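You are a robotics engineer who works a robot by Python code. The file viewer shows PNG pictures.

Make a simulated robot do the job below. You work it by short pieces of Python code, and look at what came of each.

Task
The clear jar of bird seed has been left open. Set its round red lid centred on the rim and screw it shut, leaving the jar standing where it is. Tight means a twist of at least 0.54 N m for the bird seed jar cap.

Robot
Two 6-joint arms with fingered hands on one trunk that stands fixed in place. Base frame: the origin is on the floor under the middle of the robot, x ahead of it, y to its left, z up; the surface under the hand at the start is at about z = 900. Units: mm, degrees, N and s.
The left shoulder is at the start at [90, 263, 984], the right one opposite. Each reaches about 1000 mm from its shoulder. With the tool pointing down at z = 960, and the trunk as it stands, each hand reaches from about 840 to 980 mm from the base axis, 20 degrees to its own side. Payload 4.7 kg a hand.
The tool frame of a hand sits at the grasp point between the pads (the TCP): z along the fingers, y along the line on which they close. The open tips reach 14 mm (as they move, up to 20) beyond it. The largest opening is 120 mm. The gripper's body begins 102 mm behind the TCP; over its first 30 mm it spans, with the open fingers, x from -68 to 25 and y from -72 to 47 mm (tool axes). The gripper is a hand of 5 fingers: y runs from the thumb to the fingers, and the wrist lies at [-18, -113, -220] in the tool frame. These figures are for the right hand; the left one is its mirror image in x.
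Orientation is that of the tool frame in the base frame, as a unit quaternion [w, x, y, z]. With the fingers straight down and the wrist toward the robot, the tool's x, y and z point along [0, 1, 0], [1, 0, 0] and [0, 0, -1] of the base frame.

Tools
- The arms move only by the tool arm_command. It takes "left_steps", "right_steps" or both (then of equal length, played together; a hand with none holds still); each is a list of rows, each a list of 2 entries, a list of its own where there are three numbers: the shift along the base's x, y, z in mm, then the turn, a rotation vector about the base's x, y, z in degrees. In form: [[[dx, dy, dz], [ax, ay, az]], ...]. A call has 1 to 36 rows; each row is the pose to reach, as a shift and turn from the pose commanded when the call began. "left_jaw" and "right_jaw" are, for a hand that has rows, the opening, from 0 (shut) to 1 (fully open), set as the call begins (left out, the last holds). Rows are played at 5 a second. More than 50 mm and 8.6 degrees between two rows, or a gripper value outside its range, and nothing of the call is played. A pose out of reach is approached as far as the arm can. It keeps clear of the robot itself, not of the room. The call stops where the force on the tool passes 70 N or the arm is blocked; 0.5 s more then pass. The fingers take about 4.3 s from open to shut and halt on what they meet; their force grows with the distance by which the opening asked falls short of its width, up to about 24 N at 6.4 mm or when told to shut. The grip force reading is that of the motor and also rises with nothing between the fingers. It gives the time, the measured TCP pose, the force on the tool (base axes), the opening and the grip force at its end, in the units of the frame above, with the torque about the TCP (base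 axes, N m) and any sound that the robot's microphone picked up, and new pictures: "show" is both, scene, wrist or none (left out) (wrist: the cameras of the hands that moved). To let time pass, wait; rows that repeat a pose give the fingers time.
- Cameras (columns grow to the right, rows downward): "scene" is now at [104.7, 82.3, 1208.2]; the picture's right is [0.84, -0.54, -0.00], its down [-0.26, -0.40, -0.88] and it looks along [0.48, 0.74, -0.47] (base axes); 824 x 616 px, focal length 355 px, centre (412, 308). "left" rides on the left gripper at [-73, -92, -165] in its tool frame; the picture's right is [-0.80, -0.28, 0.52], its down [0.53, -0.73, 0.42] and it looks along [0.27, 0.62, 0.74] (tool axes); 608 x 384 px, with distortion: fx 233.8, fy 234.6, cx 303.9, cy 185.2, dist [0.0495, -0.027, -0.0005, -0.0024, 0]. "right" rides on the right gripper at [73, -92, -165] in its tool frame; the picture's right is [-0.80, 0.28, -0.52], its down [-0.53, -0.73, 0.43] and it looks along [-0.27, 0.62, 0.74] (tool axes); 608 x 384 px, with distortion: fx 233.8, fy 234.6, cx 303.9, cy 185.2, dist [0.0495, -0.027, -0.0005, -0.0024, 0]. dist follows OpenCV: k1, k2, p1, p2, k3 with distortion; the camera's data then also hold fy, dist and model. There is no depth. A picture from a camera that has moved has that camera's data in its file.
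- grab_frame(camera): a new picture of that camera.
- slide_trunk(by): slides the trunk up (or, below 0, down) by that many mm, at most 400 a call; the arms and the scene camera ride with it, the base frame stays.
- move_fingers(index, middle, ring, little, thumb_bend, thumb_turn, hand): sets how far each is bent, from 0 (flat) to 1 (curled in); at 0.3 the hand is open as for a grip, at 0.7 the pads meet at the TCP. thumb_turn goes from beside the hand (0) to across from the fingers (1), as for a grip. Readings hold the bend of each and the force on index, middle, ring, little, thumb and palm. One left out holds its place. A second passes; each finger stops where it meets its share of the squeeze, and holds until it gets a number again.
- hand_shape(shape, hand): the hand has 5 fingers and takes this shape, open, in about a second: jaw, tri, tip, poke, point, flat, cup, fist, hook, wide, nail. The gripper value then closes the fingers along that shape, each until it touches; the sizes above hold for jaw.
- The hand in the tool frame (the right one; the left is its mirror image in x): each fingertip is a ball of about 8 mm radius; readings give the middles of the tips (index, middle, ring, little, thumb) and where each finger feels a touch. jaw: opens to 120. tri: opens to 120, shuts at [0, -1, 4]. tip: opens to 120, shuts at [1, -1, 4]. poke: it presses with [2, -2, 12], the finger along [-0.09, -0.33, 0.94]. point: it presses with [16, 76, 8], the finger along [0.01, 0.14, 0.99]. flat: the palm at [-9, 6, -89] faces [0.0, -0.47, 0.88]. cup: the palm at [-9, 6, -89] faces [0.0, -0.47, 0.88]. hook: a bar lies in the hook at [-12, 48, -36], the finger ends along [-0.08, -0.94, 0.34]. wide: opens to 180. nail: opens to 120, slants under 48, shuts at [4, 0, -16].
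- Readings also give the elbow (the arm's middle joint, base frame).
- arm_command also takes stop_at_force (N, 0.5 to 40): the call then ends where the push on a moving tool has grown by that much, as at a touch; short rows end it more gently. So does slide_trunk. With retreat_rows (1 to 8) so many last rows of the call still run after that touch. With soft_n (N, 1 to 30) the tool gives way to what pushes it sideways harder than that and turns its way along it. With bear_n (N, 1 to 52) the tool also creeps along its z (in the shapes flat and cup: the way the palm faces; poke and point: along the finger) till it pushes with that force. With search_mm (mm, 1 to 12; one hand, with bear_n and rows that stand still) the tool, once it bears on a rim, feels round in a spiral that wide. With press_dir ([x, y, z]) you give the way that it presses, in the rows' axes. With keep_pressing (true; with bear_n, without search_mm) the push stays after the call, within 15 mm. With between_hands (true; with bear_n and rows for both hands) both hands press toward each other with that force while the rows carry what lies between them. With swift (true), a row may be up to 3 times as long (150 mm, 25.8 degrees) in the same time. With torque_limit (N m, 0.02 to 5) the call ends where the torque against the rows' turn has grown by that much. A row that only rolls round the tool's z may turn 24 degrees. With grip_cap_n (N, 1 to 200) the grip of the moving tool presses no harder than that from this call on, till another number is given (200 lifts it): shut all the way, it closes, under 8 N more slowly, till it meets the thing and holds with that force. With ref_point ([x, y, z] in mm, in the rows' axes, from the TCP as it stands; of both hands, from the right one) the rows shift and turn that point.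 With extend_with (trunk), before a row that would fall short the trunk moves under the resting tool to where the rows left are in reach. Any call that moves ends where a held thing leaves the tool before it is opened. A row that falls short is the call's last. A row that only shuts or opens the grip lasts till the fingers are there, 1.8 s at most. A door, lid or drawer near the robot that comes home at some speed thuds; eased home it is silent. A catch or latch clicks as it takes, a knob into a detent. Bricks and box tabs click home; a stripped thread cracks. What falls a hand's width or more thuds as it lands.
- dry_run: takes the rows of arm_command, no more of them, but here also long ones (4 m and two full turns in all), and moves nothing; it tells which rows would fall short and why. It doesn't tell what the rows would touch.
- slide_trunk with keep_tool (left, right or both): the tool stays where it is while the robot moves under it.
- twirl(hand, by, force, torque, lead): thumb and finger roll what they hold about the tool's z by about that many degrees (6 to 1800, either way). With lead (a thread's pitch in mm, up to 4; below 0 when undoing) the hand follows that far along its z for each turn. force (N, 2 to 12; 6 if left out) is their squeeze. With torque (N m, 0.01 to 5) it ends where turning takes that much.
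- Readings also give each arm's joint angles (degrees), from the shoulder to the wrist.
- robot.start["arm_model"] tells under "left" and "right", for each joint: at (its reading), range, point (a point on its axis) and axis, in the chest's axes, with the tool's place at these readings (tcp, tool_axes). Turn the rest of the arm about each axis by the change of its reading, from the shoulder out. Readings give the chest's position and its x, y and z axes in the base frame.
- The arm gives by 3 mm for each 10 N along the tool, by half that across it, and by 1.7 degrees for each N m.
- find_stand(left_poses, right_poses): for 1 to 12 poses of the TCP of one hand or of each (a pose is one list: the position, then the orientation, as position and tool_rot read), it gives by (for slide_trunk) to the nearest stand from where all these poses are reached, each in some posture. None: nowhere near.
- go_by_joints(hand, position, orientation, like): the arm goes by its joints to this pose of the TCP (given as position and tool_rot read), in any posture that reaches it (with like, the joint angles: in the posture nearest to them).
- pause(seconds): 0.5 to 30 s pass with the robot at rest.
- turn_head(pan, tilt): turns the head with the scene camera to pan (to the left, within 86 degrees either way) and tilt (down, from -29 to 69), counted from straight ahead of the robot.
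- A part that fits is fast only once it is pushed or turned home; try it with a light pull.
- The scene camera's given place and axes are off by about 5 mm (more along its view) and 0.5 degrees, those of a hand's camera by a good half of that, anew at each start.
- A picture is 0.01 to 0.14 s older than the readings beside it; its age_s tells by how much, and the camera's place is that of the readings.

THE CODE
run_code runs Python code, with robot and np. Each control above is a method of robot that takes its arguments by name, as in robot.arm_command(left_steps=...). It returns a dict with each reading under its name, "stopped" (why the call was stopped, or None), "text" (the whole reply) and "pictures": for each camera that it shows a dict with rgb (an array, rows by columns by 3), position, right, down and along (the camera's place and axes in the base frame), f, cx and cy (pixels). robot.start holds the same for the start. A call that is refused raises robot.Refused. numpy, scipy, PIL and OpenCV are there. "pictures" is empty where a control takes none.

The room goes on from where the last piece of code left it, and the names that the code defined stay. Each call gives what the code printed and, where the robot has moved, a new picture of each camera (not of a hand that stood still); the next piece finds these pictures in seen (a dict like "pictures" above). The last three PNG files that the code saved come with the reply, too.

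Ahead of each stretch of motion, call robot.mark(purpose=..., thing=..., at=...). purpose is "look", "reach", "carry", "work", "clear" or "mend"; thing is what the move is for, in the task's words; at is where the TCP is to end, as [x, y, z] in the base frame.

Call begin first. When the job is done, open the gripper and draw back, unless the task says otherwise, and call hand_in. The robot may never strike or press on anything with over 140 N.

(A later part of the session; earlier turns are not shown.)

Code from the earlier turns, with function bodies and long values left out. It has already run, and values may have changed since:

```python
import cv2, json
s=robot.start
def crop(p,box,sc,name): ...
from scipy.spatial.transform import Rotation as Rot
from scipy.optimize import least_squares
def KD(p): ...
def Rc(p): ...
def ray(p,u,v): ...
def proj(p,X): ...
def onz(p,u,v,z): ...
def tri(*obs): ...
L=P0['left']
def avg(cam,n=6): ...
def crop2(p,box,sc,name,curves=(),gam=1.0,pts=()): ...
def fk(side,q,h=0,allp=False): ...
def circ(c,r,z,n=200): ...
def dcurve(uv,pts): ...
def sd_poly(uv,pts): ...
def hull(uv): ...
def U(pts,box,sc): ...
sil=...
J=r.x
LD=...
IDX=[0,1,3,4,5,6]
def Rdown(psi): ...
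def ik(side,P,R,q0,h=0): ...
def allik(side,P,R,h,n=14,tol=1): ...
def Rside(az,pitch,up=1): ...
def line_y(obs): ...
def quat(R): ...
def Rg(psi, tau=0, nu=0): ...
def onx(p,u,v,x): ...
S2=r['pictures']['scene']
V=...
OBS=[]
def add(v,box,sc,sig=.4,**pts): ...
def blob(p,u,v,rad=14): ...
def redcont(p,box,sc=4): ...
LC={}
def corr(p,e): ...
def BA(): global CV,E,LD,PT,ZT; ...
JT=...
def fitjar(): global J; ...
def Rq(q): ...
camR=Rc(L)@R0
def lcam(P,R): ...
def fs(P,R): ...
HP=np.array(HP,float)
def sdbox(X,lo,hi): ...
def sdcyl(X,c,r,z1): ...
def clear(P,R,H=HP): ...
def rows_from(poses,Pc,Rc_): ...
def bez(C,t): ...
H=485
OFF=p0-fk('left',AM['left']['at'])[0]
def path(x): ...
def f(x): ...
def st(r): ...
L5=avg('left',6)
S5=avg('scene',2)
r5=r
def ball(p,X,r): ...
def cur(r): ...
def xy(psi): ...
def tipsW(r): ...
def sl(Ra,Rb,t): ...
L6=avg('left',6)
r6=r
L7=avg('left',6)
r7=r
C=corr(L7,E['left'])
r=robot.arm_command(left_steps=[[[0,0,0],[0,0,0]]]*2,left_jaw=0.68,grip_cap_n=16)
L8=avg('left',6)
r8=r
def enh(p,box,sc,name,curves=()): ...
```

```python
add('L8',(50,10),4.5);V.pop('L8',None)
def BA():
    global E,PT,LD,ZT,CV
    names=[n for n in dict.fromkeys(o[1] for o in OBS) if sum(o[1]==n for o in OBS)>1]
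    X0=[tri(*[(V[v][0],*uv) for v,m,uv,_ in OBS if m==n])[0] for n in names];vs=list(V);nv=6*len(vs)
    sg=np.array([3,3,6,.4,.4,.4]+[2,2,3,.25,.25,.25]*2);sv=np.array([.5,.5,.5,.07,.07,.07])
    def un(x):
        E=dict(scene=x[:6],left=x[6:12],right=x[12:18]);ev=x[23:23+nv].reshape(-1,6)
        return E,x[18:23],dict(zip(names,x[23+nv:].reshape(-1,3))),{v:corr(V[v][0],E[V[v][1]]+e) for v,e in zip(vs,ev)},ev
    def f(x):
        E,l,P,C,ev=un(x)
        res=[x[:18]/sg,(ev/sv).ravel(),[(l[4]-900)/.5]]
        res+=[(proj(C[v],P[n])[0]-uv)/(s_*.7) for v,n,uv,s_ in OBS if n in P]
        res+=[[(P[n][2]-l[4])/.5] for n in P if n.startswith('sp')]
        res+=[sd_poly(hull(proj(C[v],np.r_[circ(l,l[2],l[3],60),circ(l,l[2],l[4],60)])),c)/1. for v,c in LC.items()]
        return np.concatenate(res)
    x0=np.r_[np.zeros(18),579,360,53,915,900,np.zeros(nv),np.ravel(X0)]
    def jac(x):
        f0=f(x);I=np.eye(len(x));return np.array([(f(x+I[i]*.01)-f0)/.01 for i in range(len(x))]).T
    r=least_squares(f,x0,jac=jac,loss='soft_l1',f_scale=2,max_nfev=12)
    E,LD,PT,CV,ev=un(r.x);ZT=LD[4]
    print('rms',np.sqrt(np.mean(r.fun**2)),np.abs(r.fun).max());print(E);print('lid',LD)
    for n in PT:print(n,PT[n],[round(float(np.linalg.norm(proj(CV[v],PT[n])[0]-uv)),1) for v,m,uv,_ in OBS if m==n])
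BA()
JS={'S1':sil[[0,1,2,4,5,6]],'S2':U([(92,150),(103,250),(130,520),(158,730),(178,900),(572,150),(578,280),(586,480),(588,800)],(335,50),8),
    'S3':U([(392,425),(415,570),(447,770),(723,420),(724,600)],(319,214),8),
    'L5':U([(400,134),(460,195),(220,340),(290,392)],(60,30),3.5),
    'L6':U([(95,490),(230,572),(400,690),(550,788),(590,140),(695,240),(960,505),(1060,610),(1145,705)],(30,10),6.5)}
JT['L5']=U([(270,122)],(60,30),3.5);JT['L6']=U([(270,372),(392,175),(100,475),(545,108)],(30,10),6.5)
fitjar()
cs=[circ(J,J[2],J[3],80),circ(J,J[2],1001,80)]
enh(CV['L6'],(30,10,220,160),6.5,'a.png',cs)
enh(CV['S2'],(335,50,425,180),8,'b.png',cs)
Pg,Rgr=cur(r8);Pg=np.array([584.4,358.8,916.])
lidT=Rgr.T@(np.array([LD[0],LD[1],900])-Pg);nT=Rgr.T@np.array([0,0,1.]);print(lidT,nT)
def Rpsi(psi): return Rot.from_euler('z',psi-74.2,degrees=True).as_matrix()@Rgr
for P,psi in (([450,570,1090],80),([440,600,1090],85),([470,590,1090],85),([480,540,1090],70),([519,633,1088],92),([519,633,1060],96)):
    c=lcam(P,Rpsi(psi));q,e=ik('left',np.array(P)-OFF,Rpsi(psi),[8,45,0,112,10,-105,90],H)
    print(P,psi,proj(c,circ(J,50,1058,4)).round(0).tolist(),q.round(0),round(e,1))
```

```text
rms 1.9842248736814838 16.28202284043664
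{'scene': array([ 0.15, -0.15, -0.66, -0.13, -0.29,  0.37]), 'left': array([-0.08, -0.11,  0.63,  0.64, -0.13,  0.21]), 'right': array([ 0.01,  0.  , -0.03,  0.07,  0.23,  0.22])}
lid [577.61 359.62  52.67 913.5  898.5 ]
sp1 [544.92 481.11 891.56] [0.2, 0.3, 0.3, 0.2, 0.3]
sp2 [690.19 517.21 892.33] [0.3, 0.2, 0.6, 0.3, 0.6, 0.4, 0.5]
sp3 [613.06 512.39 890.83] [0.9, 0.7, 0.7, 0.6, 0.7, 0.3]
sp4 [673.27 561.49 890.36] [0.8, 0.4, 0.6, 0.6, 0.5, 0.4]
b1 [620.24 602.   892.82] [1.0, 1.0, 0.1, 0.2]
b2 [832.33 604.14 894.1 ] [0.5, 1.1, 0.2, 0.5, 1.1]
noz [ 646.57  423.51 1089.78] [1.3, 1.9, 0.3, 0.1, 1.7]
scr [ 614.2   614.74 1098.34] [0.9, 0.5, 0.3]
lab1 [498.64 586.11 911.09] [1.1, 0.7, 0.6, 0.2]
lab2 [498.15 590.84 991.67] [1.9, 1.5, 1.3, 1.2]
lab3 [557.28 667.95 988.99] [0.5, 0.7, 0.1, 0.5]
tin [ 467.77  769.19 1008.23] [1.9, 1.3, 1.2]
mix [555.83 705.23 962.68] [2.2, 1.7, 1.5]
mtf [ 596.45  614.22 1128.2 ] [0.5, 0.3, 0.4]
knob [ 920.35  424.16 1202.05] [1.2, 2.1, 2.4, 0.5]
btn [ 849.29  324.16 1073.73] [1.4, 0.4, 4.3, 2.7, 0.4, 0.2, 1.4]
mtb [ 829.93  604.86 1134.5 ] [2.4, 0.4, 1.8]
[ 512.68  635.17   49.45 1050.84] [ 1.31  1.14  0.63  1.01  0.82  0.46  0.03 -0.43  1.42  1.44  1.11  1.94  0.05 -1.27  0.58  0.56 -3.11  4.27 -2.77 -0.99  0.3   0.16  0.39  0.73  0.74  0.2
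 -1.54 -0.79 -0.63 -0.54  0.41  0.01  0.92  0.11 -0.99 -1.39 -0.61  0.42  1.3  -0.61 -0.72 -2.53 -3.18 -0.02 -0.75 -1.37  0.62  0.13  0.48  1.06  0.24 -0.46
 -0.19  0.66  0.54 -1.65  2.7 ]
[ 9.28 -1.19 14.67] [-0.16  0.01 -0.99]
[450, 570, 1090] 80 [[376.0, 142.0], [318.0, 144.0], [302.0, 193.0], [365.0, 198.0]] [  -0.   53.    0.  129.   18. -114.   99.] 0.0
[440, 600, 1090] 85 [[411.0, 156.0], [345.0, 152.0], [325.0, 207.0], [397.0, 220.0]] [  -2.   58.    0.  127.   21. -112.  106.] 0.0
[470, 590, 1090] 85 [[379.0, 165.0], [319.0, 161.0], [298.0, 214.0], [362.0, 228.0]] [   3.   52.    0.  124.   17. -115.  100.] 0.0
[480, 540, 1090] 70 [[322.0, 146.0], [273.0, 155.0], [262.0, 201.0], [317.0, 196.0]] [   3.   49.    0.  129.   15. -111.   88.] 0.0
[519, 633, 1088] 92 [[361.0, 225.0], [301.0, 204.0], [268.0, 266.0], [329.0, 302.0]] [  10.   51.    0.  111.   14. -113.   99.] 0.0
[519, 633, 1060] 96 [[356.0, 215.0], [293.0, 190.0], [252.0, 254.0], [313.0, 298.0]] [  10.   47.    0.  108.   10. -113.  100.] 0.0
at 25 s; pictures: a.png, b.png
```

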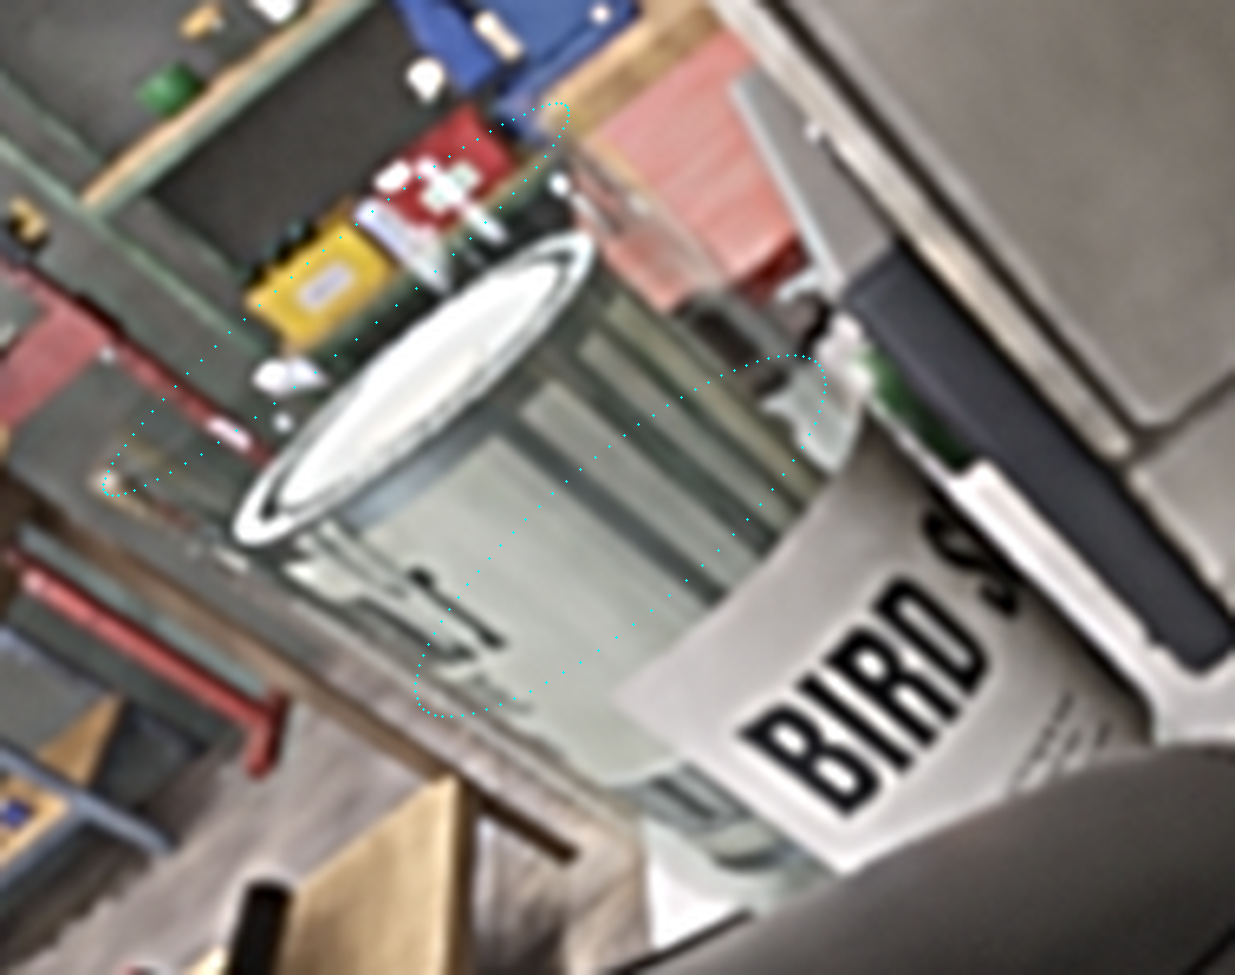

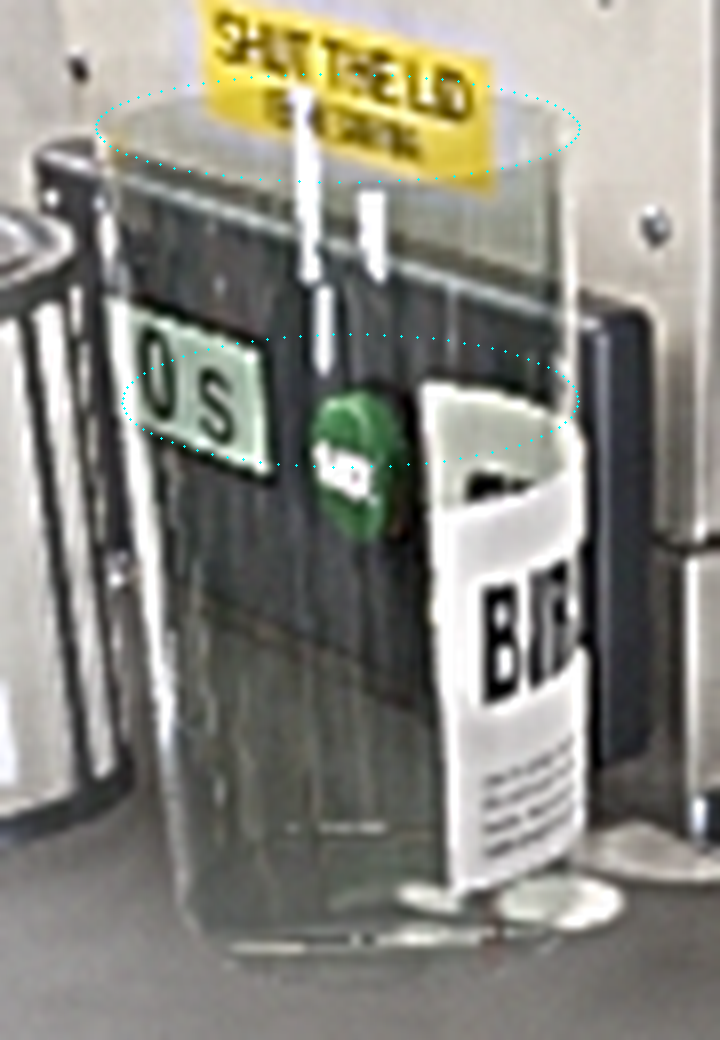

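```python
def GN(f,x0,n=7,c=2.,h=.01):
    x=np.array(x0,float);I=np.eye(len(x))
    for it in range(n):
        f0=f(x);Jm=np.array([(f(x+I[i]*h)-f0)/h for i in range(len(x))]).T
        w=np.ones(len(f0)) if it<2 else (1+(f0/c)**2)**-.25
        x=x-np.linalg.lstsq(Jm*w[:,None],f0*w,rcond=None)[0]
    return x,f(x),np.sqrt(np.diag(np.linalg.pinv((Jm*w[:,None]).T@(Jm*w[:,None]))))
def BA(verbose=True):
    global E,PT,LD,ZT,CV
    names=[n for n in dict.fromkeys(o[1] for o in OBS) if sum(o[1]==n for o in OBS)>1]
    X0=[tri(*[(V[v][0],*uv) for v,m,uv,_ in OBS if m==n])[0] for n in names];vs=list(V);nv=6*len(vs)
    sg=np.array([3,3,6,.4,.4,.4]+[2,2,3,.25,.25,.25]*2);sv=np.array([.5,.5,.5,.07,.07,.07])
    def un(x):
        E=dict(scene=x[:6],left=x[6:12],right=x[12:18]);ev=x[23:23+nv].reshape(-1,6)
        return E,x[18:23],dict(zip(names,x[23+nv:].reshape(-1,3))),{v:corr(V[v][0],E[V[v][1]]+e) for v,e in zip(vs,ev)},ev
    def f(x):
        E,l,P,C,ev=un(x)
        res=[x[:18]/sg,(ev/sv).ravel(),[(l[4]-900)/.5]]
        res+=[(proj(C[v],P[n])[0]-uv)/(s_*.7) for v,n,uv,s_ in OBS if n in P]
        res+=[[(P[n][2]-l[4])/.5] for n in P if n.startswith('sp')]
        res+=[sd_poly(hull(proj(C[v],np.r_[circ(l,l[2],l[3],60),circ(l,l[2],l[4],60)])),c)/1. for v,c in LC.items()]
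        return np.concatenate(res)
    x,fun,sd=GN(f,np.r_[np.zeros(18),579,360,53,915,900,np.zeros(nv),np.ravel(X0)],6)
    E,LD,PT,CV,ev=un(x);ZT=LD[4]
    print('rms',np.sqrt(np.mean(fun**2)),np.abs(fun).max());print(E);print('lid',LD)
    if verbose:
      for n in PT:print(n,PT[n],[round(float(np.linalg.norm(proj(CV[v],PT[n])[0]-uv)),1) for v,m,uv,_ in OBS if m==n])
BA();fitjar()
cs=[circ(J,J[2],J[3],80),circ(J,J[2],1001.5,80)]
enh(CV['L6'],(30,10,220,160),6.5,'a.png',cs)
enh(CV['S2'],(335,50,425,180),8,'b.png',cs)
lidT=Rgr.T@(np.array([LD[0],LD[1],900])-Pg);print(lidT)
```

```text
rms 0.5952197435710636 5.12376289308543
{'scene': array([ 2.73, -2.39, -8.37, -0.45, -0.32, -0.36]), 'left': array([ 1.21, -0.37, -1.4 ,  0.15,  0.12, -0.24]), 'right': array([ 0.65,  0.35, -0.88,  0.06,  0.1 ,  0.09])}
lid [580.32 359.01  52.56 915.52 899.97]
sp1 [546.13 478.11 899.95] [0.1, 0.3, 0.2, 0.2, 0.2]
sp2 [690.63 512.54 900.08] [0.1, 0.2, 0.1, 0.1, 0.2, 0.2, 0.1]
sp3 [614.03 506.65 900.11] [0.2, 0.2, 0.1, 0.1, 0.4, 0.1]
sp4 [673.48 554.74 900.05] [0.1, 0.1, 0.1, 0.1, 0.0, 0.1]
b1 [621.66 596.55 904.78] [0.1, 0.1, 0.1, 0.1]
b2 [830.67 595.98 905.24] [0.1, 0.2, 0.2, 0.3, 0.1]
noz [ 648.98  419.2  1096.78] [0.5, 0.7, 0.3, 0.5, 0.4]
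scr [ 615.1   608.76 1109.15] [0.1, 0.1, 0.1]
lab1 [500.6  581.59 922.78] [0.1, 0.0, 0.4, 0.3]
lab2 [ 503.42  585.8  1000.7 ] [0.4, 0.1, 0.2, 0.1]
lab3 [ 558.88  661.77 1001.5 ] [0.2, 0.0, 0.0, 0.4]
tin [ 476.31  767.91 1019.95] [0.1, 0.0, 0.1]
mix [564.59 702.97 973.95] [0.8, 0.4, 0.3]
mtf [ 598.02  607.97 1139.04] [0.4, 0.8, 0.2]
knob [ 921.09  417.36 1208.97] [0.1, 0.0, 0.1, 0.2]
btn [ 845.2   318.26 1082.23] [0.1, 0.2, 0.3, 0.0, 0.2, 0.1, 0.3]
mtb [ 851.92  609.64 1137.64] [0.5, 0.7, 0.1]
[ 516.44  632.16   49.31 1060.08] [ 0.44  0.3   0.21  0.67  0.84  0.51  0.14 -0.25  0.06  0.07  0.21  1.01  0.21 -0.62  0.42  0.43  0.65  0.43 -0.84  1.56  0.66 -0.15 -0.17 -0.11  0.58  0.23
 -0.91 -0.24 -0.25 -0.61 -0.02  0.13 -0.04 -0.61 -1.34 -1.15 -0.64  0.21  1.4  -0.73 -0.6  -2.14 -2.86 -0.18 -0.81 -0.15  0.9   0.33  0.6   1.03  0.31 -0.15
  0.22  1.15  1.59 -0.83  0.97]
[ 6.55 -1.04 15.12]
at 25 s; pictures: a.png, b.png
```

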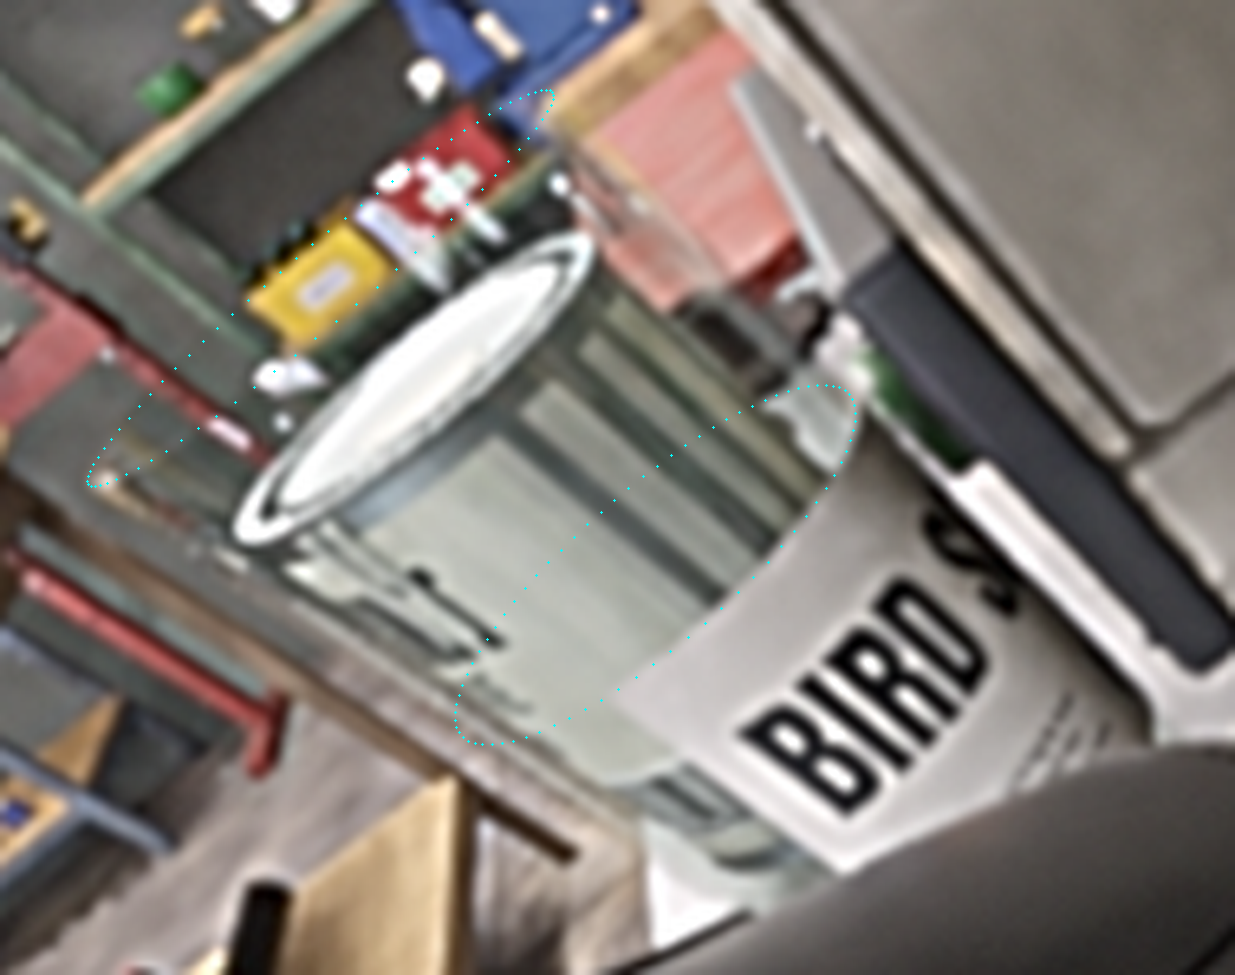

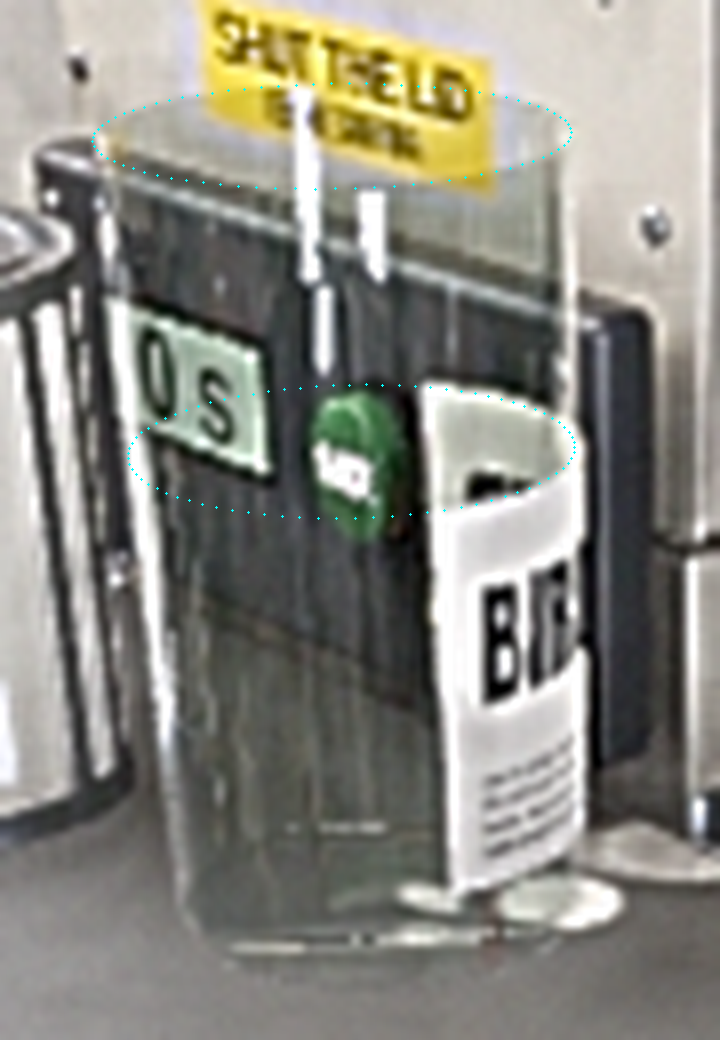

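```python
lid_pts=(circ([LD[0],LD[1]],45,908,12)-Pg)@Rgr
HL=np.r_[HP,np.c_[lid_pts,np.full(12,9.)]]
def plan(Pa,Ra,qa,Pb,Rb,qb0,need,up=0,Hm=HL):
    qa,_=ik('left',Pa-OFF,Ra,qa,H);qb,e=ik('left',Pb-OFF,Rb,qb0,H);print(qb,e)
    ts=np.linspace(0,1,17)
    def path(x):
        c=np.zeros((3,7));c[:,IDX]=x.reshape(3,6);return [qa,*c,qb]
    def f(x):
        Q=np.array([bez(path(x),t) for t in ts]);F=[fk('left',q,H) for q in Q];P=np.array([a[0]+OFF for a in F])
        ang=np.array([np.degrees(Rot.from_matrix(a[1]@b[1].T).as_rotvec()) for a,b in zip(F,F[1:])])
        cl=[clear(p,a[1],Hm) for p,a in zip(P,F)]
        tl=np.array([(a[1]@nT)[:2] for a in F])
        return np.r_[np.diff(P,axis=0).ravel()/15,ang.ravel()/2,np.maximum(0,-111-Q[:,5])*2,tl.ravel()*10,(P[1]-P[0])[:2]*up,[max(0,v-c[k])/2 for c in cl for k,v in need.items()]]
    rr=least_squares(f,np.ravel([(qa+(qb-qa)*t)[IDX] for t in(.25,.5,.75)]),diff_step=1e-3,max_nfev=30);CP=path(rr.x)
    for t in np.linspace(0,1,11):
        q=bez(CP,t);P,R,pts=fk('left',q,H,True);c=clear(P+OFF,R,Hm)
        print((P+OFF).round(0),q.round(0),'n',R@nT,'psi',round(np.degrees(np.arctan2(R[1,1],R[0,1]))),min(c,key=c.get),round(min(c.values())))
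    return CP
Pm,Rm=cur(r8);print(Pm-fk('left',r8['left_joint angles'],H)[0],OFF)
CP=plan(Pg,Rm,r8['left_joint angles'],np.array([466,596,1093.]),Rpsi(80),[3,52,0,124,17,-112,100],dict(noz=40,jar=17,mixer=30),up=.5)
def cp_poses(CP,N):
    u=np.linspace(0,1,N+1)[1:];out=[]
    for t in .4*u+.6*(3*u**2-2*u**3):
        P,R=fk('left',bez(CP,t),H);out.append((P+OFF,R))
    return out
rows=rows_from(cp_poses(CP,18),Pg-[0,0,1.5],Rm);print(robot.dry_run(left_steps=rows)['text'])
```

```text
[ 4.22 -0.96 -2.27] [ 3.81  2.05 -3.61]
[   0.22   56.44    0.    124.81   20.74 -109.4    99.54] 1.5464244642293197e-10
[584. 359. 916.] [ 11.   2.   0. 101. -32. -93.  73.] n [-0. -0.  1.] psi 74 bench 1
[583. 364. 947.] [ 12.   3.   0. 105. -31. -98.  70.] n [ 0.01 -0.    1.  ] psi 73 bench 31
[578. 387. 978.] [  12.    8.    0.  110.  -26. -102.   69.] n [-0.01  0.    1.  ] psi 73 noz 40
[ 572.  416. 1010.] [  12.   15.    0.  115.  -19. -106.   69.] n [-0.03  0.01  1.  ] psi 71 noz 51
[ 564.  442. 1039.] [  12.   21.    0.  120.  -12. -108.   71.] n [-0.05  0.01  1.  ] psi 70 noz 46
[ 555.  466. 1063.] [  11.   28.    0.  122.   -5. -110.   73.] n [-0.06  0.    1.  ] psi 68 jar 27
[ 546.  488. 1080.] [  11.   33.    0.  124.   -0. -111.   76.] n [-0.06 -0.01  1.  ] psi 68 jar 18
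[ 537.  511. 1090.] [  10.   38.    0.  124.    4. -111.   80.] n [-0.05 -0.01  1.  ] psi 69 jar 18
[ 525.  536. 1093.] [   8.   43.    0.  124.    8. -111.   84.] n [-0.05 -0.01  1.  ] psi 72 jar 18
[ 504.  565. 1092.] [   5.   49.    0.  124.   13. -110.   91.] n [-0.03 -0.01  1.  ] psi 76 jar 17
[ 466.  596. 1093.] [   0.   56.    0.  125.   21. -109.  100.] n [-0. -0.  1.] psi 80 jar 18
rows 18 max step 28.5 2.1
every row is in reach
left fingertips at the last pose, as now bent (base frame): [[484.0, 652.0, 1088.0], [464.0, 657.0, 1086.0], [443.0, 654.0, 1087.0], [423.0, 659.0, 1099.0], [457.0, 538.0, 1088.0]]
at 25 s; pictures: scene
```

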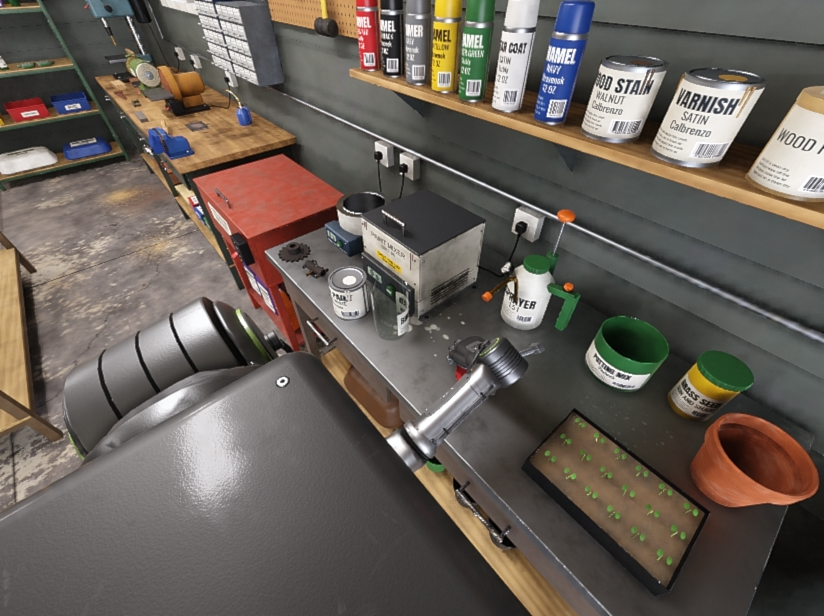

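```python
Cc=[Pg,Pg+[0,0,90],np.array([510,410,1075.]),np.array([470,510,1098.]),np.array([484,582,1093.])]
def carry(t):
    psi=74.2*(1-t)+78*t-13*np.sin(np.pi*t)**2
    return bez(Cc,t),Rot.from_euler('y',-4*np.sin(np.pi*t)**2,degrees=True).as_matrix()@Rpsi(psi)
q=r8['left_joint angles'];ok=True
for t in np.linspace(0,1,13):
    P,R=carry(t);q,e=ik('left',P-OFF,R,q,H);c=clear(P,R,HL);print(P.round(0),q.round(0),round(e,1),min(c,key=c.get),round(min(c.values())))
    ok&=e<.5 and (t<.1 or min(c.values())>14) and q[5]>-114
u=np.linspace(0,1,19)[1:]
rows=rows_from([carry(t) for t in .4*u+.6*(3*u**2-2*u**3)],Pg-[0,0,1.5],Rm);d=robot.dry_run(left_steps=rows)['text'];print(d,ok)
if ok and d.startswith('every row'):
    robot.mark(purpose='carry',thing='round red lid',at=[521,632,1063])
    r=robot.arm_command(left_steps=rows);st(r);r9=r
    print(r['left_fingertips'])
    L9=avg('left',8);S9=avg('scene',2)
    C=corr(L9,E['left']);P,R=cur(r)
    lidc=lambda z:((circ(LD,LD[2],z,60)-Pg)@Rgr)@R.T+P
    enh(C,(230,120,410,330),5.5,'a.png')
    enh(C,(230,120,410,330),5.5,'b.png',[circ(J,J[2],J[3],80),circ(J,J[2],1001.5,80),lidc(915.5)])
```

```text
[584. 359. 916.] [ 11.   2.   0. 101. -32. -93.  73.] 0.0 bench 1
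[582. 361. 945.] [ 11.   3.   0. 106. -31. -97.  71.] 0.0 bench 30
[574. 367. 972.] [  11.    5.    0.  111.  -29. -100.   67.] 0.0 noz 45
[563. 378. 997.] [  10.    7.    0.  117.  -26. -102.   65.] 0.0 noz 44
[ 550.  392. 1019.] [   9.   11.    0.  122.  -21. -104.   63.] 0.0 noz 53
[ 536.  409. 1038.] [   8.   16.    0.  126.  -15. -106.   64.] 0.0 noz 65
[ 522.  430. 1055.] [   6.   22.    0.  129.  -10. -109.   67.] 0.0 jar 58
[ 509.  453. 1068.] [   6.   28.    0.  131.   -4. -111.   72.] 0.0 jar 42
[ 497.  478. 1079.] [   5.   34.    0.  132.    1. -113.   77.] 0.0 jar 24
[ 489.  504. 1087.] [   5.   40.    0.  131.    6. -115.   83.] 0.0 jar 16
[ 483.  531. 1091.] [   4.   45.    0.  129.   11. -115.   89.] 1.1 jar 18
[ 482.  557. 1093.] [   4.   49.    0.  127.   15. -114.   93.] 0.0 jar 18
[ 484.  582. 1093.] [   3.   53.    0.  124.   18. -111.   95.] 0.0 jar 18
rows 18 max step 25.8 3.0
every row is in reach
left fingertips at the last pose, as now bent (base frame): [[503.0, 637.0, 1088.0], [484.0, 643.0, 1086.0], [463.0, 641.0, 1087.0], [443.0, 646.0, 1099.0], [473.0, 524.0, 1088.0]] False
at 25 s; pictures: scene
```

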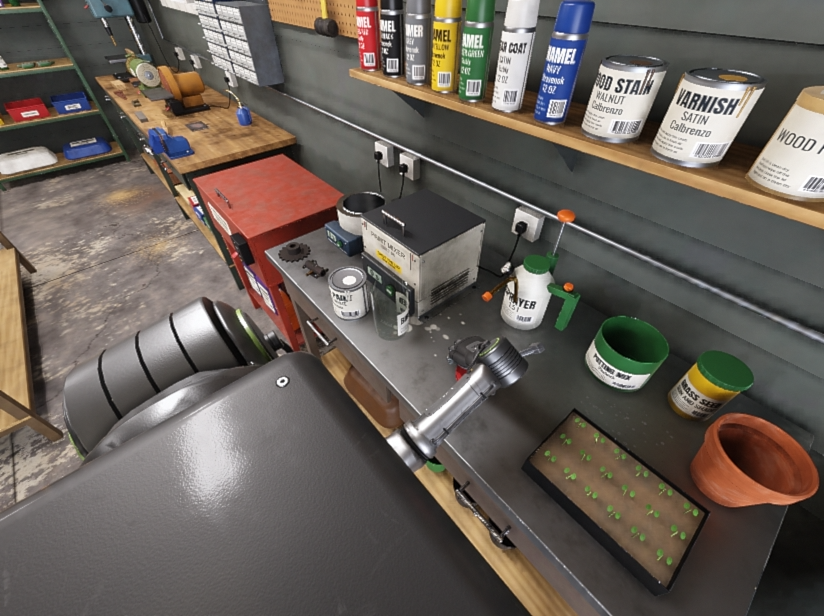

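```python
def carry(t):
    b=np.sin(np.pi*t**2);psi=74.2*(1-t)+78*t-12*b
    return bez(Cc,t),Rot.from_euler('y',-3.5*b,degrees=True).as_matrix()@Rpsi(psi)
q=r8['left_joint angles'];ok=True
for t in np.linspace(0,1,13):
    P,R=carry(t);q,e=ik('left',P-OFF,R,q,H);c=clear(P,R,HL);print(P.round(0),q.round(0),round(e,1),min(c,key=c.get),round(min(c.values())))
    ok&=e<.5 and (t<.1 or min(c.values())>14) and q[5]>-114
rows=rows_from([carry(t) for t in .4*u+.6*(3*u**2-2*u**3)],Pg-[0,0,1.5],Rm);d=robot.dry_run(left_steps=rows)['text'];print(d,ok)
if ok and d.startswith('every row'):
    robot.mark(purpose='carry',thing='round red lid',at=[521,632,1063])
    r=robot.arm_command(left_steps=rows);st(r);r9=r
    print(r['left_fingertips'])
    L9=avg('left',8);S9=avg('scene',2)
    C=corr(L9,E['left']);P,R=cur(r)
    lidc=lambda z:((circ(LD,LD[2],z,60)-Pg)@Rgr)@R.T+P
    enh(C,(230,120,410,330),5.5,'a.png')
    enh(C,(230,120,410,330),5.5,'b.png',[circ(J,J[2],J[3],80),circ(J,J[2],1001.5,80),lidc(915.5)])
```

```text
[584. 359. 916.] [ 11.   2.   0. 101. -32. -93.  73.] 0.0 bench 1
[582. 361. 945.] [ 12.   3.   0. 106. -32. -97.  71.] 0.0 bench 30
[574. 367. 972.] [  12.    4.    0.  110.  -31. -101.   69.] 0.0 noz 46
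[563. 378. 997.] [  12.    7.    0.  115.  -28. -105.   67.] 0.0 noz 48
[ 550.  392. 1019.] [  11.   10.    0.  120.  -25. -108.   65.] 0.0 noz 58
[ 536.  409. 1038.] [  10.   15.    0.  124.  -20. -111.   66.] 0.0 noz 66
[ 522.  430. 1055.] [   8.   21.    0.  128.  -13. -113.   68.] 0.0 jar 61
[ 509.  453. 1068.] [   7.   28.    0.  131.   -5. -113.   72.] 0.0 jar 42
[ 497.  478. 1079.] [   4.   35.    0.  132.    3. -111.   77.] 0.0 jar 23
[ 489.  504. 1087.] [   2.   42.    0.  132.    9. -109.   83.] 0.0 jar 15
[ 483.  531. 1091.] [   1.   48.    0.  131.   14. -108.   88.] 0.0 jar 18
[ 482.  557. 1093.] [   1.   52.    0.  128.   17. -108.   92.] 0.0 jar 18
[ 484.  582. 1093.] [   3.   53.    0.  124.   18. -111.   95.] 0.0 jar 18
rows 18 max step 25.8 3.0
every row is in reach
left fingertips at the last pose, as now bent (base frame): [[503.0, 637.0, 1088.0], [484.0, 643.0, 1086.0], [463.0, 641.0, 1087.0], [443.0, 646.0, 1099.0], [473.0, 524.0, 1088.0]] True
t 29.4 stopped None P [484.7, 583.9, 1091.6] psi 77.8 z [ 0.16 -0.03 -0.99] F [0.0, -0.7, 0.7] T [0.0, 0.02, -0.01] w 101.6 g 16.2 ff [7.5, 5.1, 1.2, 0.1, 14.6, 0.0] q [2.9, 53.3, 0.0, 123.7, 18.7, -110.0, 95.3] chest [5.6, 4.3, 1455.4]
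  >> left_touch: [[-5.9, 53.3, 4.8], [12.0, 52.9, 5.0], [29.1, 47.0, 1.1], -, [0.0, -51.8, 3.4]]
  >> left joints allow a turn about the tool's z of: [90.0, 0.0]
[[-7.6, 57.2, 5.2], [13.0, 58.7, 5.3], [34.0, 52.7, 0.2], [50.9, 53.5, -16.6], [-0.1, -58.8, 4.1]]
at 29 s; pictures: scene, left, a.png, b.png
```

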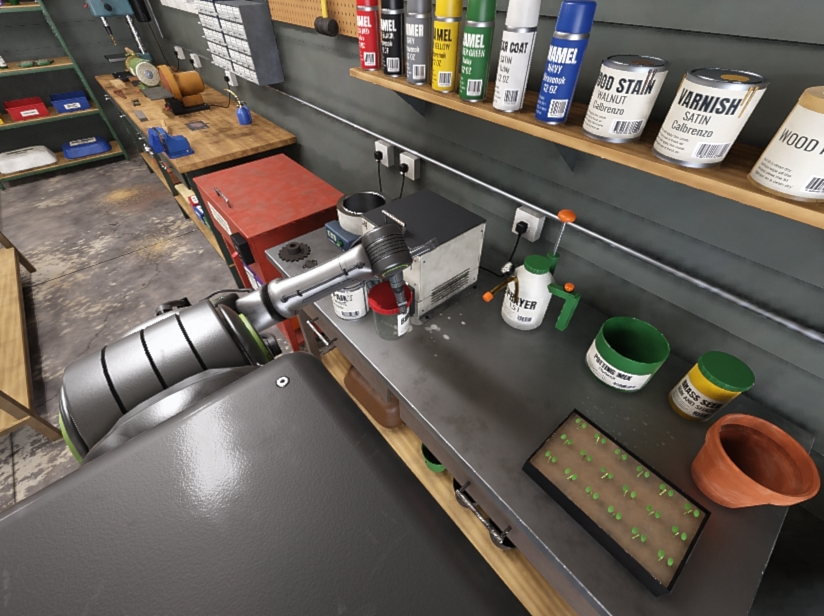

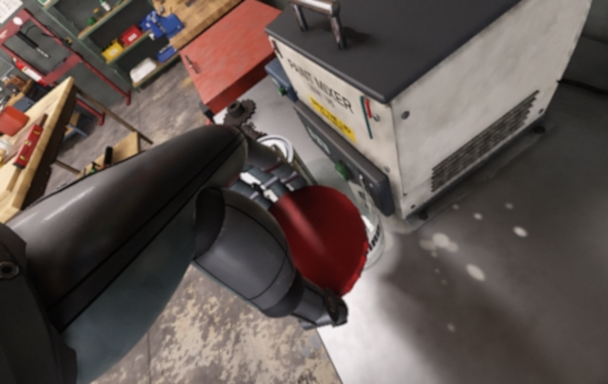

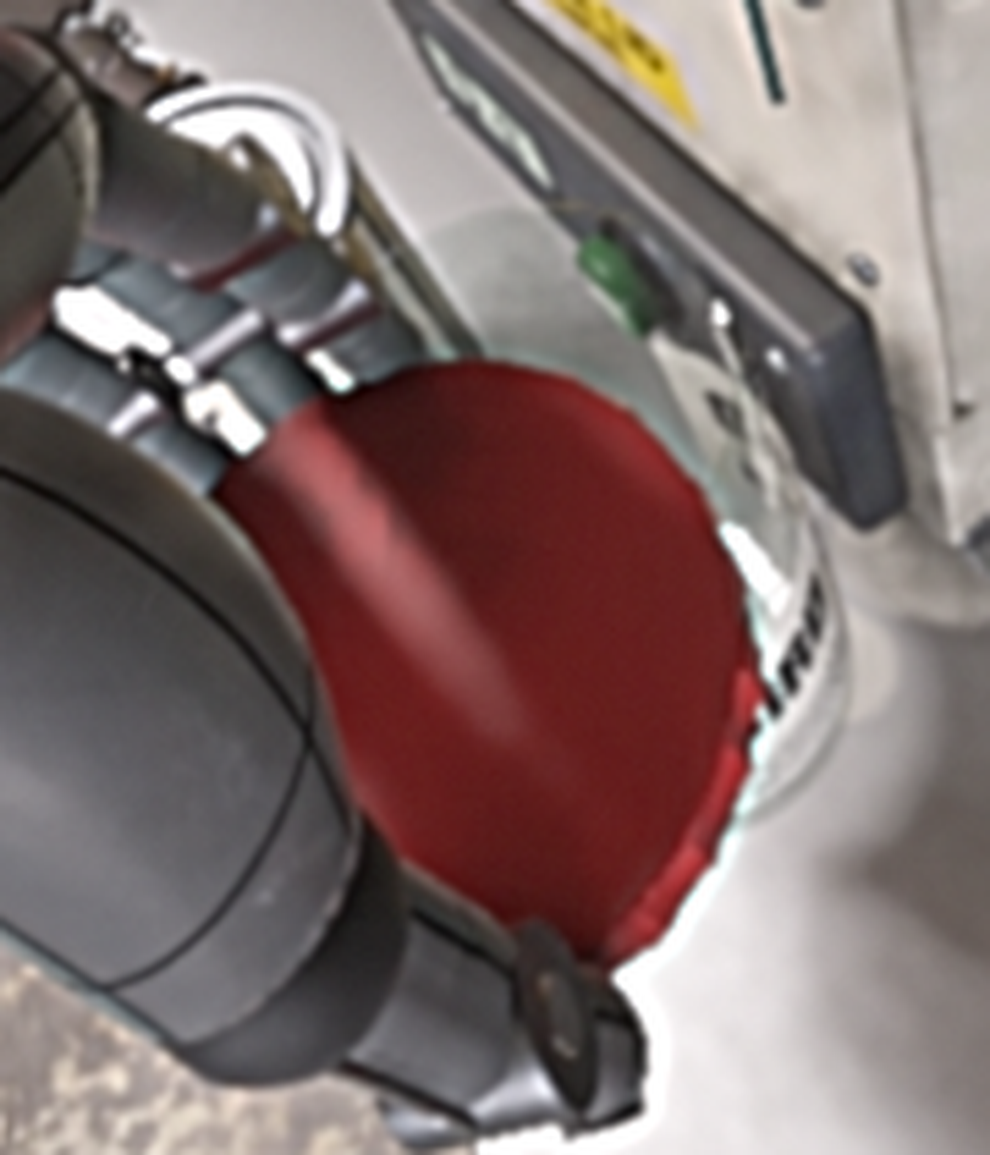

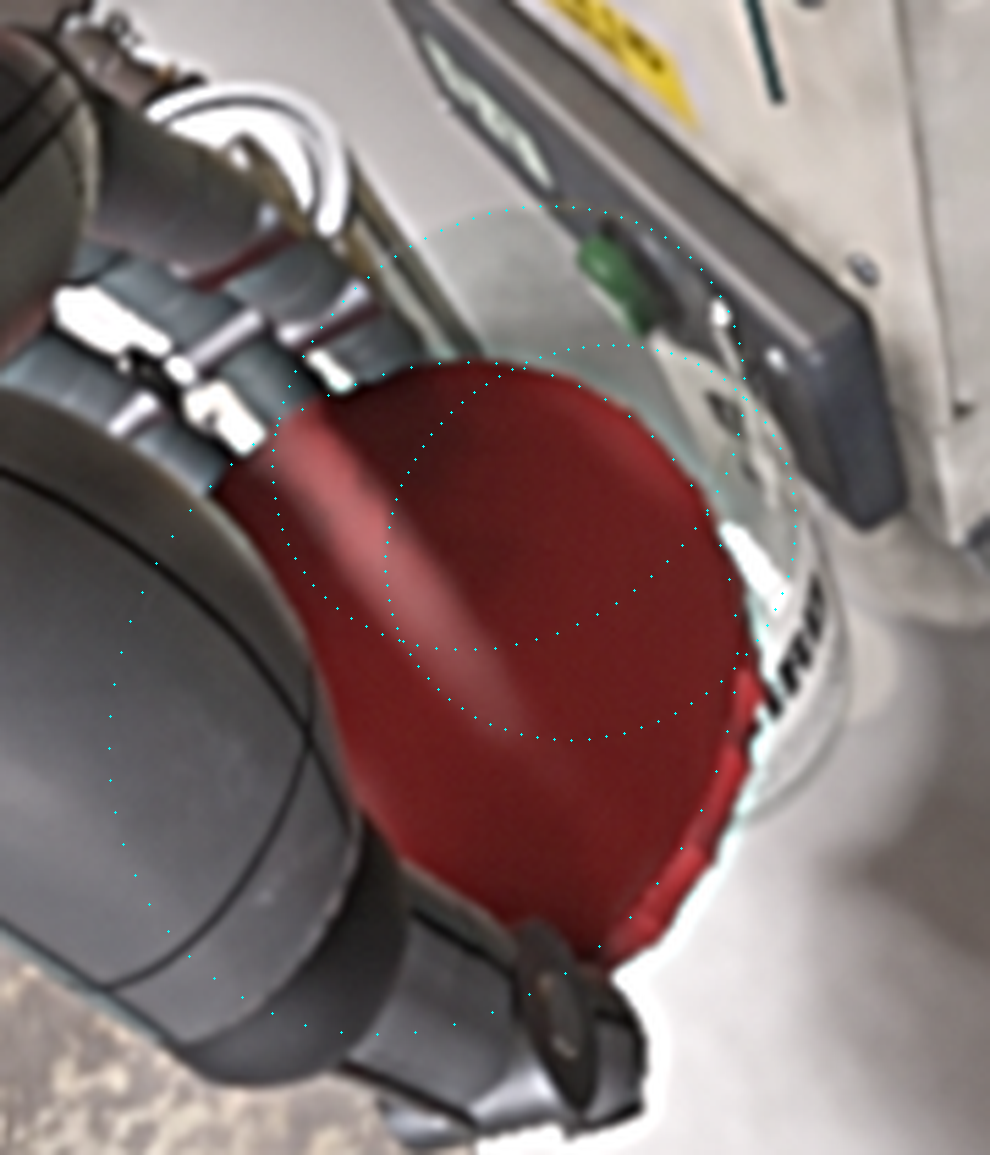

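```python
def spot(p,uv,rad=5):
    a=np.asarray(p['rgb'],float).mean(2);y,x=np.mgrid[:a.shape[0],:a.shape[1]]
    for _ in range(3):
        d=np.hypot(x-uv[0],y-uv[1]);bg=np.median(a[(d>rad)&(d<rad+2)]);m=d<rad;w=np.clip(a-bg-.35*(a[m].max()-bg),0,None)*m
        uv=np.array([(w*x).sum(),(w*y).sum()])/w.sum()
    return uv
V['L9']=(L9,'left')
for n,rad in(('sp1',6),('sp2',10),('sp3',13),('sp4',6)):
    g=proj(C,PT[n])[0];uv=spot(L9,g,rad);print(n,g,uv);OBS.append(('L9',n,uv,.4))
add('L9',(230,120),5.5,lab3=(650,340))
OBS.append(('L9','scr',np.array([406,114.5]),.7));OBS.append(('L9','mtf',np.array([388,99.]),1.5))
BA(False)
JT['L9']=U([(420,240),(455,222),(500,207),(560,205),(610,212),(722,312)],(230,120),5.5)
fitjar()
C8=corr(L8,E['left'])
for p,nm in((L8,'L8'),(L9,'L9')):
    a=np.asarray(p['rgb'],float);d=(a[...,0]-a[...,1])/(a.sum(2)+30);out=[]
    for ang in (-130,-100,-70,-40,-10,20,45):
        rr_=np.arange(20,80,.1);pts=np.array([315,240])+rr_[:,None]*[np.cos(np.radians(ang)),np.sin(np.radians(ang))]
        v=cv2.remap(d.astype(np.float32),pts[None,:,0].astype(np.float32),pts[None,:,1].astype(np.float32),cv2.INTER_LINEAR)[0]
        out.append(rr_[np.argmax(v<.1)])
    print(nm,np.array(out))
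crop2(corr(S9,E['scene']),(340,250,450,350),9,'a.png',[lidc(915.5),lidc(900)],gam=.7)
```

```text
sp1 [450.66 326.69] [450.52 327.02]
sp2 [519.09 231.09] [519.65 231.3 ]
sp3 [474.6  271.41] [475.13 271.51]
sp4 [477.09 215.81] [477.43 215.91]
rms 0.5952574342608249 5.116826101493971
{'scene': array([ 2.67, -2.46, -8.01, -0.45, -0.33, -0.39]), 'left': array([ 1.04, -0.41, -1.13,  0.15,  0.1 , -0.24]), 'right': array([ 0.64,  0.42, -0.76,  0.07,  0.1 ,  0.08])}
lid [580.33 358.99  52.55 915.48 900.  ]
[ 516.6   632.39   49.27 1060.07] [ 0.51  0.36  0.23  0.66  0.74  0.43  0.06 -0.31  0.14  0.15  0.24  1.    0.09 -0.71  0.47  0.39  0.95  0.1  -0.53  1.32  0.38 -0.06 -0.31 -0.58  0.05  0.05
  1.44 -0.03 -0.06 -0.01  0.43  0.08 -1.03 -0.13 -0.14 -0.51  0.07  0.21 -0.19 -0.75 -1.47 -1.27 -0.56  0.28  1.45 -0.84 -0.69 -2.09 -2.81 -0.3  -0.92 -0.25
  0.8   0.24  0.53  1.07  0.34 -0.13  0.24  1.17  1.81 -0.68  0.72]
L8 [55.9 55.3 55.  53.7 52.8 57.2 59.4]
L9 [56.1 55.2 56.  53.2 51.3 54.8 58. ]
at 29 s; pictures: a.png
```

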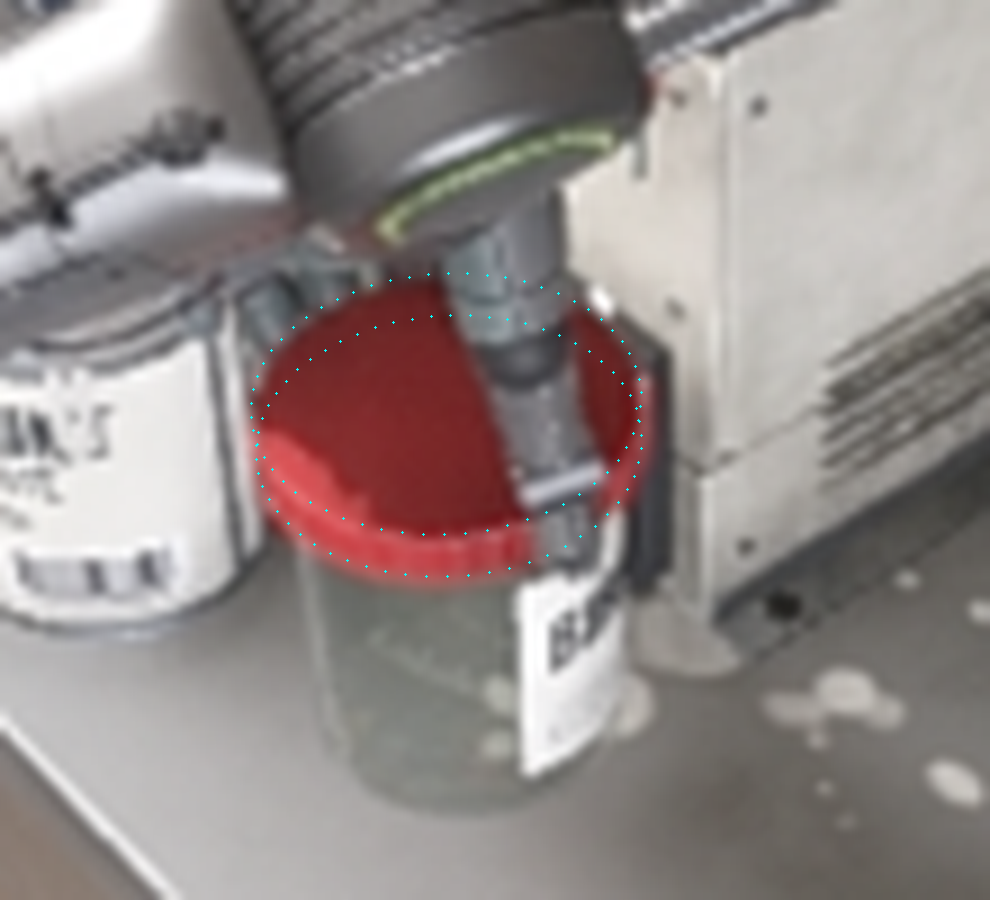

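```python
camN=np.array([-73.5,-92,-165.5])
def Pest(r,p,v=None):
    P,R=cur(r);c=p['position'] if v is None else CV[v]['position']-Rc(p).T@E['left'][:3]
    return P,c-R@camN
a,b=Pest(r9,L9,'L9');print(a,b,Pest(r6,L6,'L6'),Pest(r8,L8))
Pn=(a+2*b)/3;Rn=cur(r9)[1]
def tcp_for(psi,zb,c=None):
    c=J[:2] if c is None else c;R=Rpsi(psi);return np.array([c[0],c[1],zb])-R@lidT,R
Pt,Rt=tcp_for(89,1066);print(Pt)
poses=[(bez([Pn,Pn+[8,22,0],Pt+[0,0,9],Pt],t),sl(Rn,Rt,t)) for t in (.1,.28,.48,.68,.86,1)]
rows=rows_from(poses,Pn,Rn);d=robot.dry_run(left_steps=rows)['text'];print(d,clear(Pt,Rt))
if d.startswith('every row'):
    r=robot.arm_command(left_steps=rows);st(r);r10=r
    L10=avg('left',8);S10=avg('scene',2)
    a,b=Pest(r,L10);P=(a+b)/2;R=cur(r)[1];print(a,b,'lid',P+R@lidT,R@nT)
    C=corr(L10,E['left'])
    for n,rad in(('sp2',10),('sp3',13),('sp4',6)):
        g=proj(C,PT[n])[0];print(n,g,spot(L10,g,rad))
    enh(C,(250,150,420,330),5.5,'a.png')
    enh(C,(250,150,420,330),5.5,'b.png',[circ(J,J[2],J[3],80),circ(J,J[2],1001.5,80),lidc(915.5)])
    crop2(corr(S10,E['scene']),(340,250,450,350),9,'c.png',[lidc(915.5),lidc(900),circ(J,J[2],1001.5,80)],gam=.7)
```

```text
[ 484.7  583.9 1091.6] [ 485.36  583.62 1092.99] (array([584.1, 359. , 917.2]), array([584.86, 357.92, 918.55])) (array([584.3, 358.3, 916.2]), array([583.72, 359.63, 917.1 ]))
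[ 520.59  633.23 1082.  ]
rows 6 max step 16.0 2.3
every row is in reach
left fingertips at the last pose, as now bent (base frame): [[529.0, 690.0, 1078.0], [508.0, 691.0, 1075.0], [487.0, 685.0, 1075.0], [467.0, 686.0, 1090.0], [519.0, 573.0, 1077.0]] {'noz': np.float64(152.68043898727225), 'mixer': np.float64(55.013599209353515), 'handle': np.float64(71.01359920935352), 'jar': np.float64(16.9559320718874), 'tin': np.float64(47.3582554634399), 'shelf': np.float64(277.61055208700367), 'bench': np.float64(168.49428884947747), 'tray': np.float64(411.6220856690329)}
t 31.0 stopped None P [520.8, 632.2, 1081.1] psi 89.1 z [ 0.17  0.   -0.99] F [-1.0, -0.7, -0.1] T [-0.02, 0.02, 0.01] w 101.6 g 15.8 ff [8.1, 5.1, 1.1, 0.0, 15.0, 0.0] q [8.5, 51.3, 0.0, 111.7, 14.5, -110.5, 97.6] chest [6.0, 4.2, 1455.4]
  >> left_touch: [[-5.9, 53.2, 4.6], [12.5, 53.5, 5.2], [30.6, 46.9, 1.2], -, [0.3, -52.3, 3.2]]
  >> left joints allow a turn about the tool's z of: [210.0, 0.0]
[ 520.8  632.2 1081.1] [ 521.24  630.46 1082.12] lid [ 517.12  630.46 1065.59] [-0.01  0.    1.  ]
sp2 [551.5  322.79] [551.44 322.97]
sp3 [484.91 358.55] [484.53 359.03]
sp4 [503.43 289.5 ] [503.4  289.66]
at 31 s; pictures: scene, left, a.png, b.png, c.png
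```

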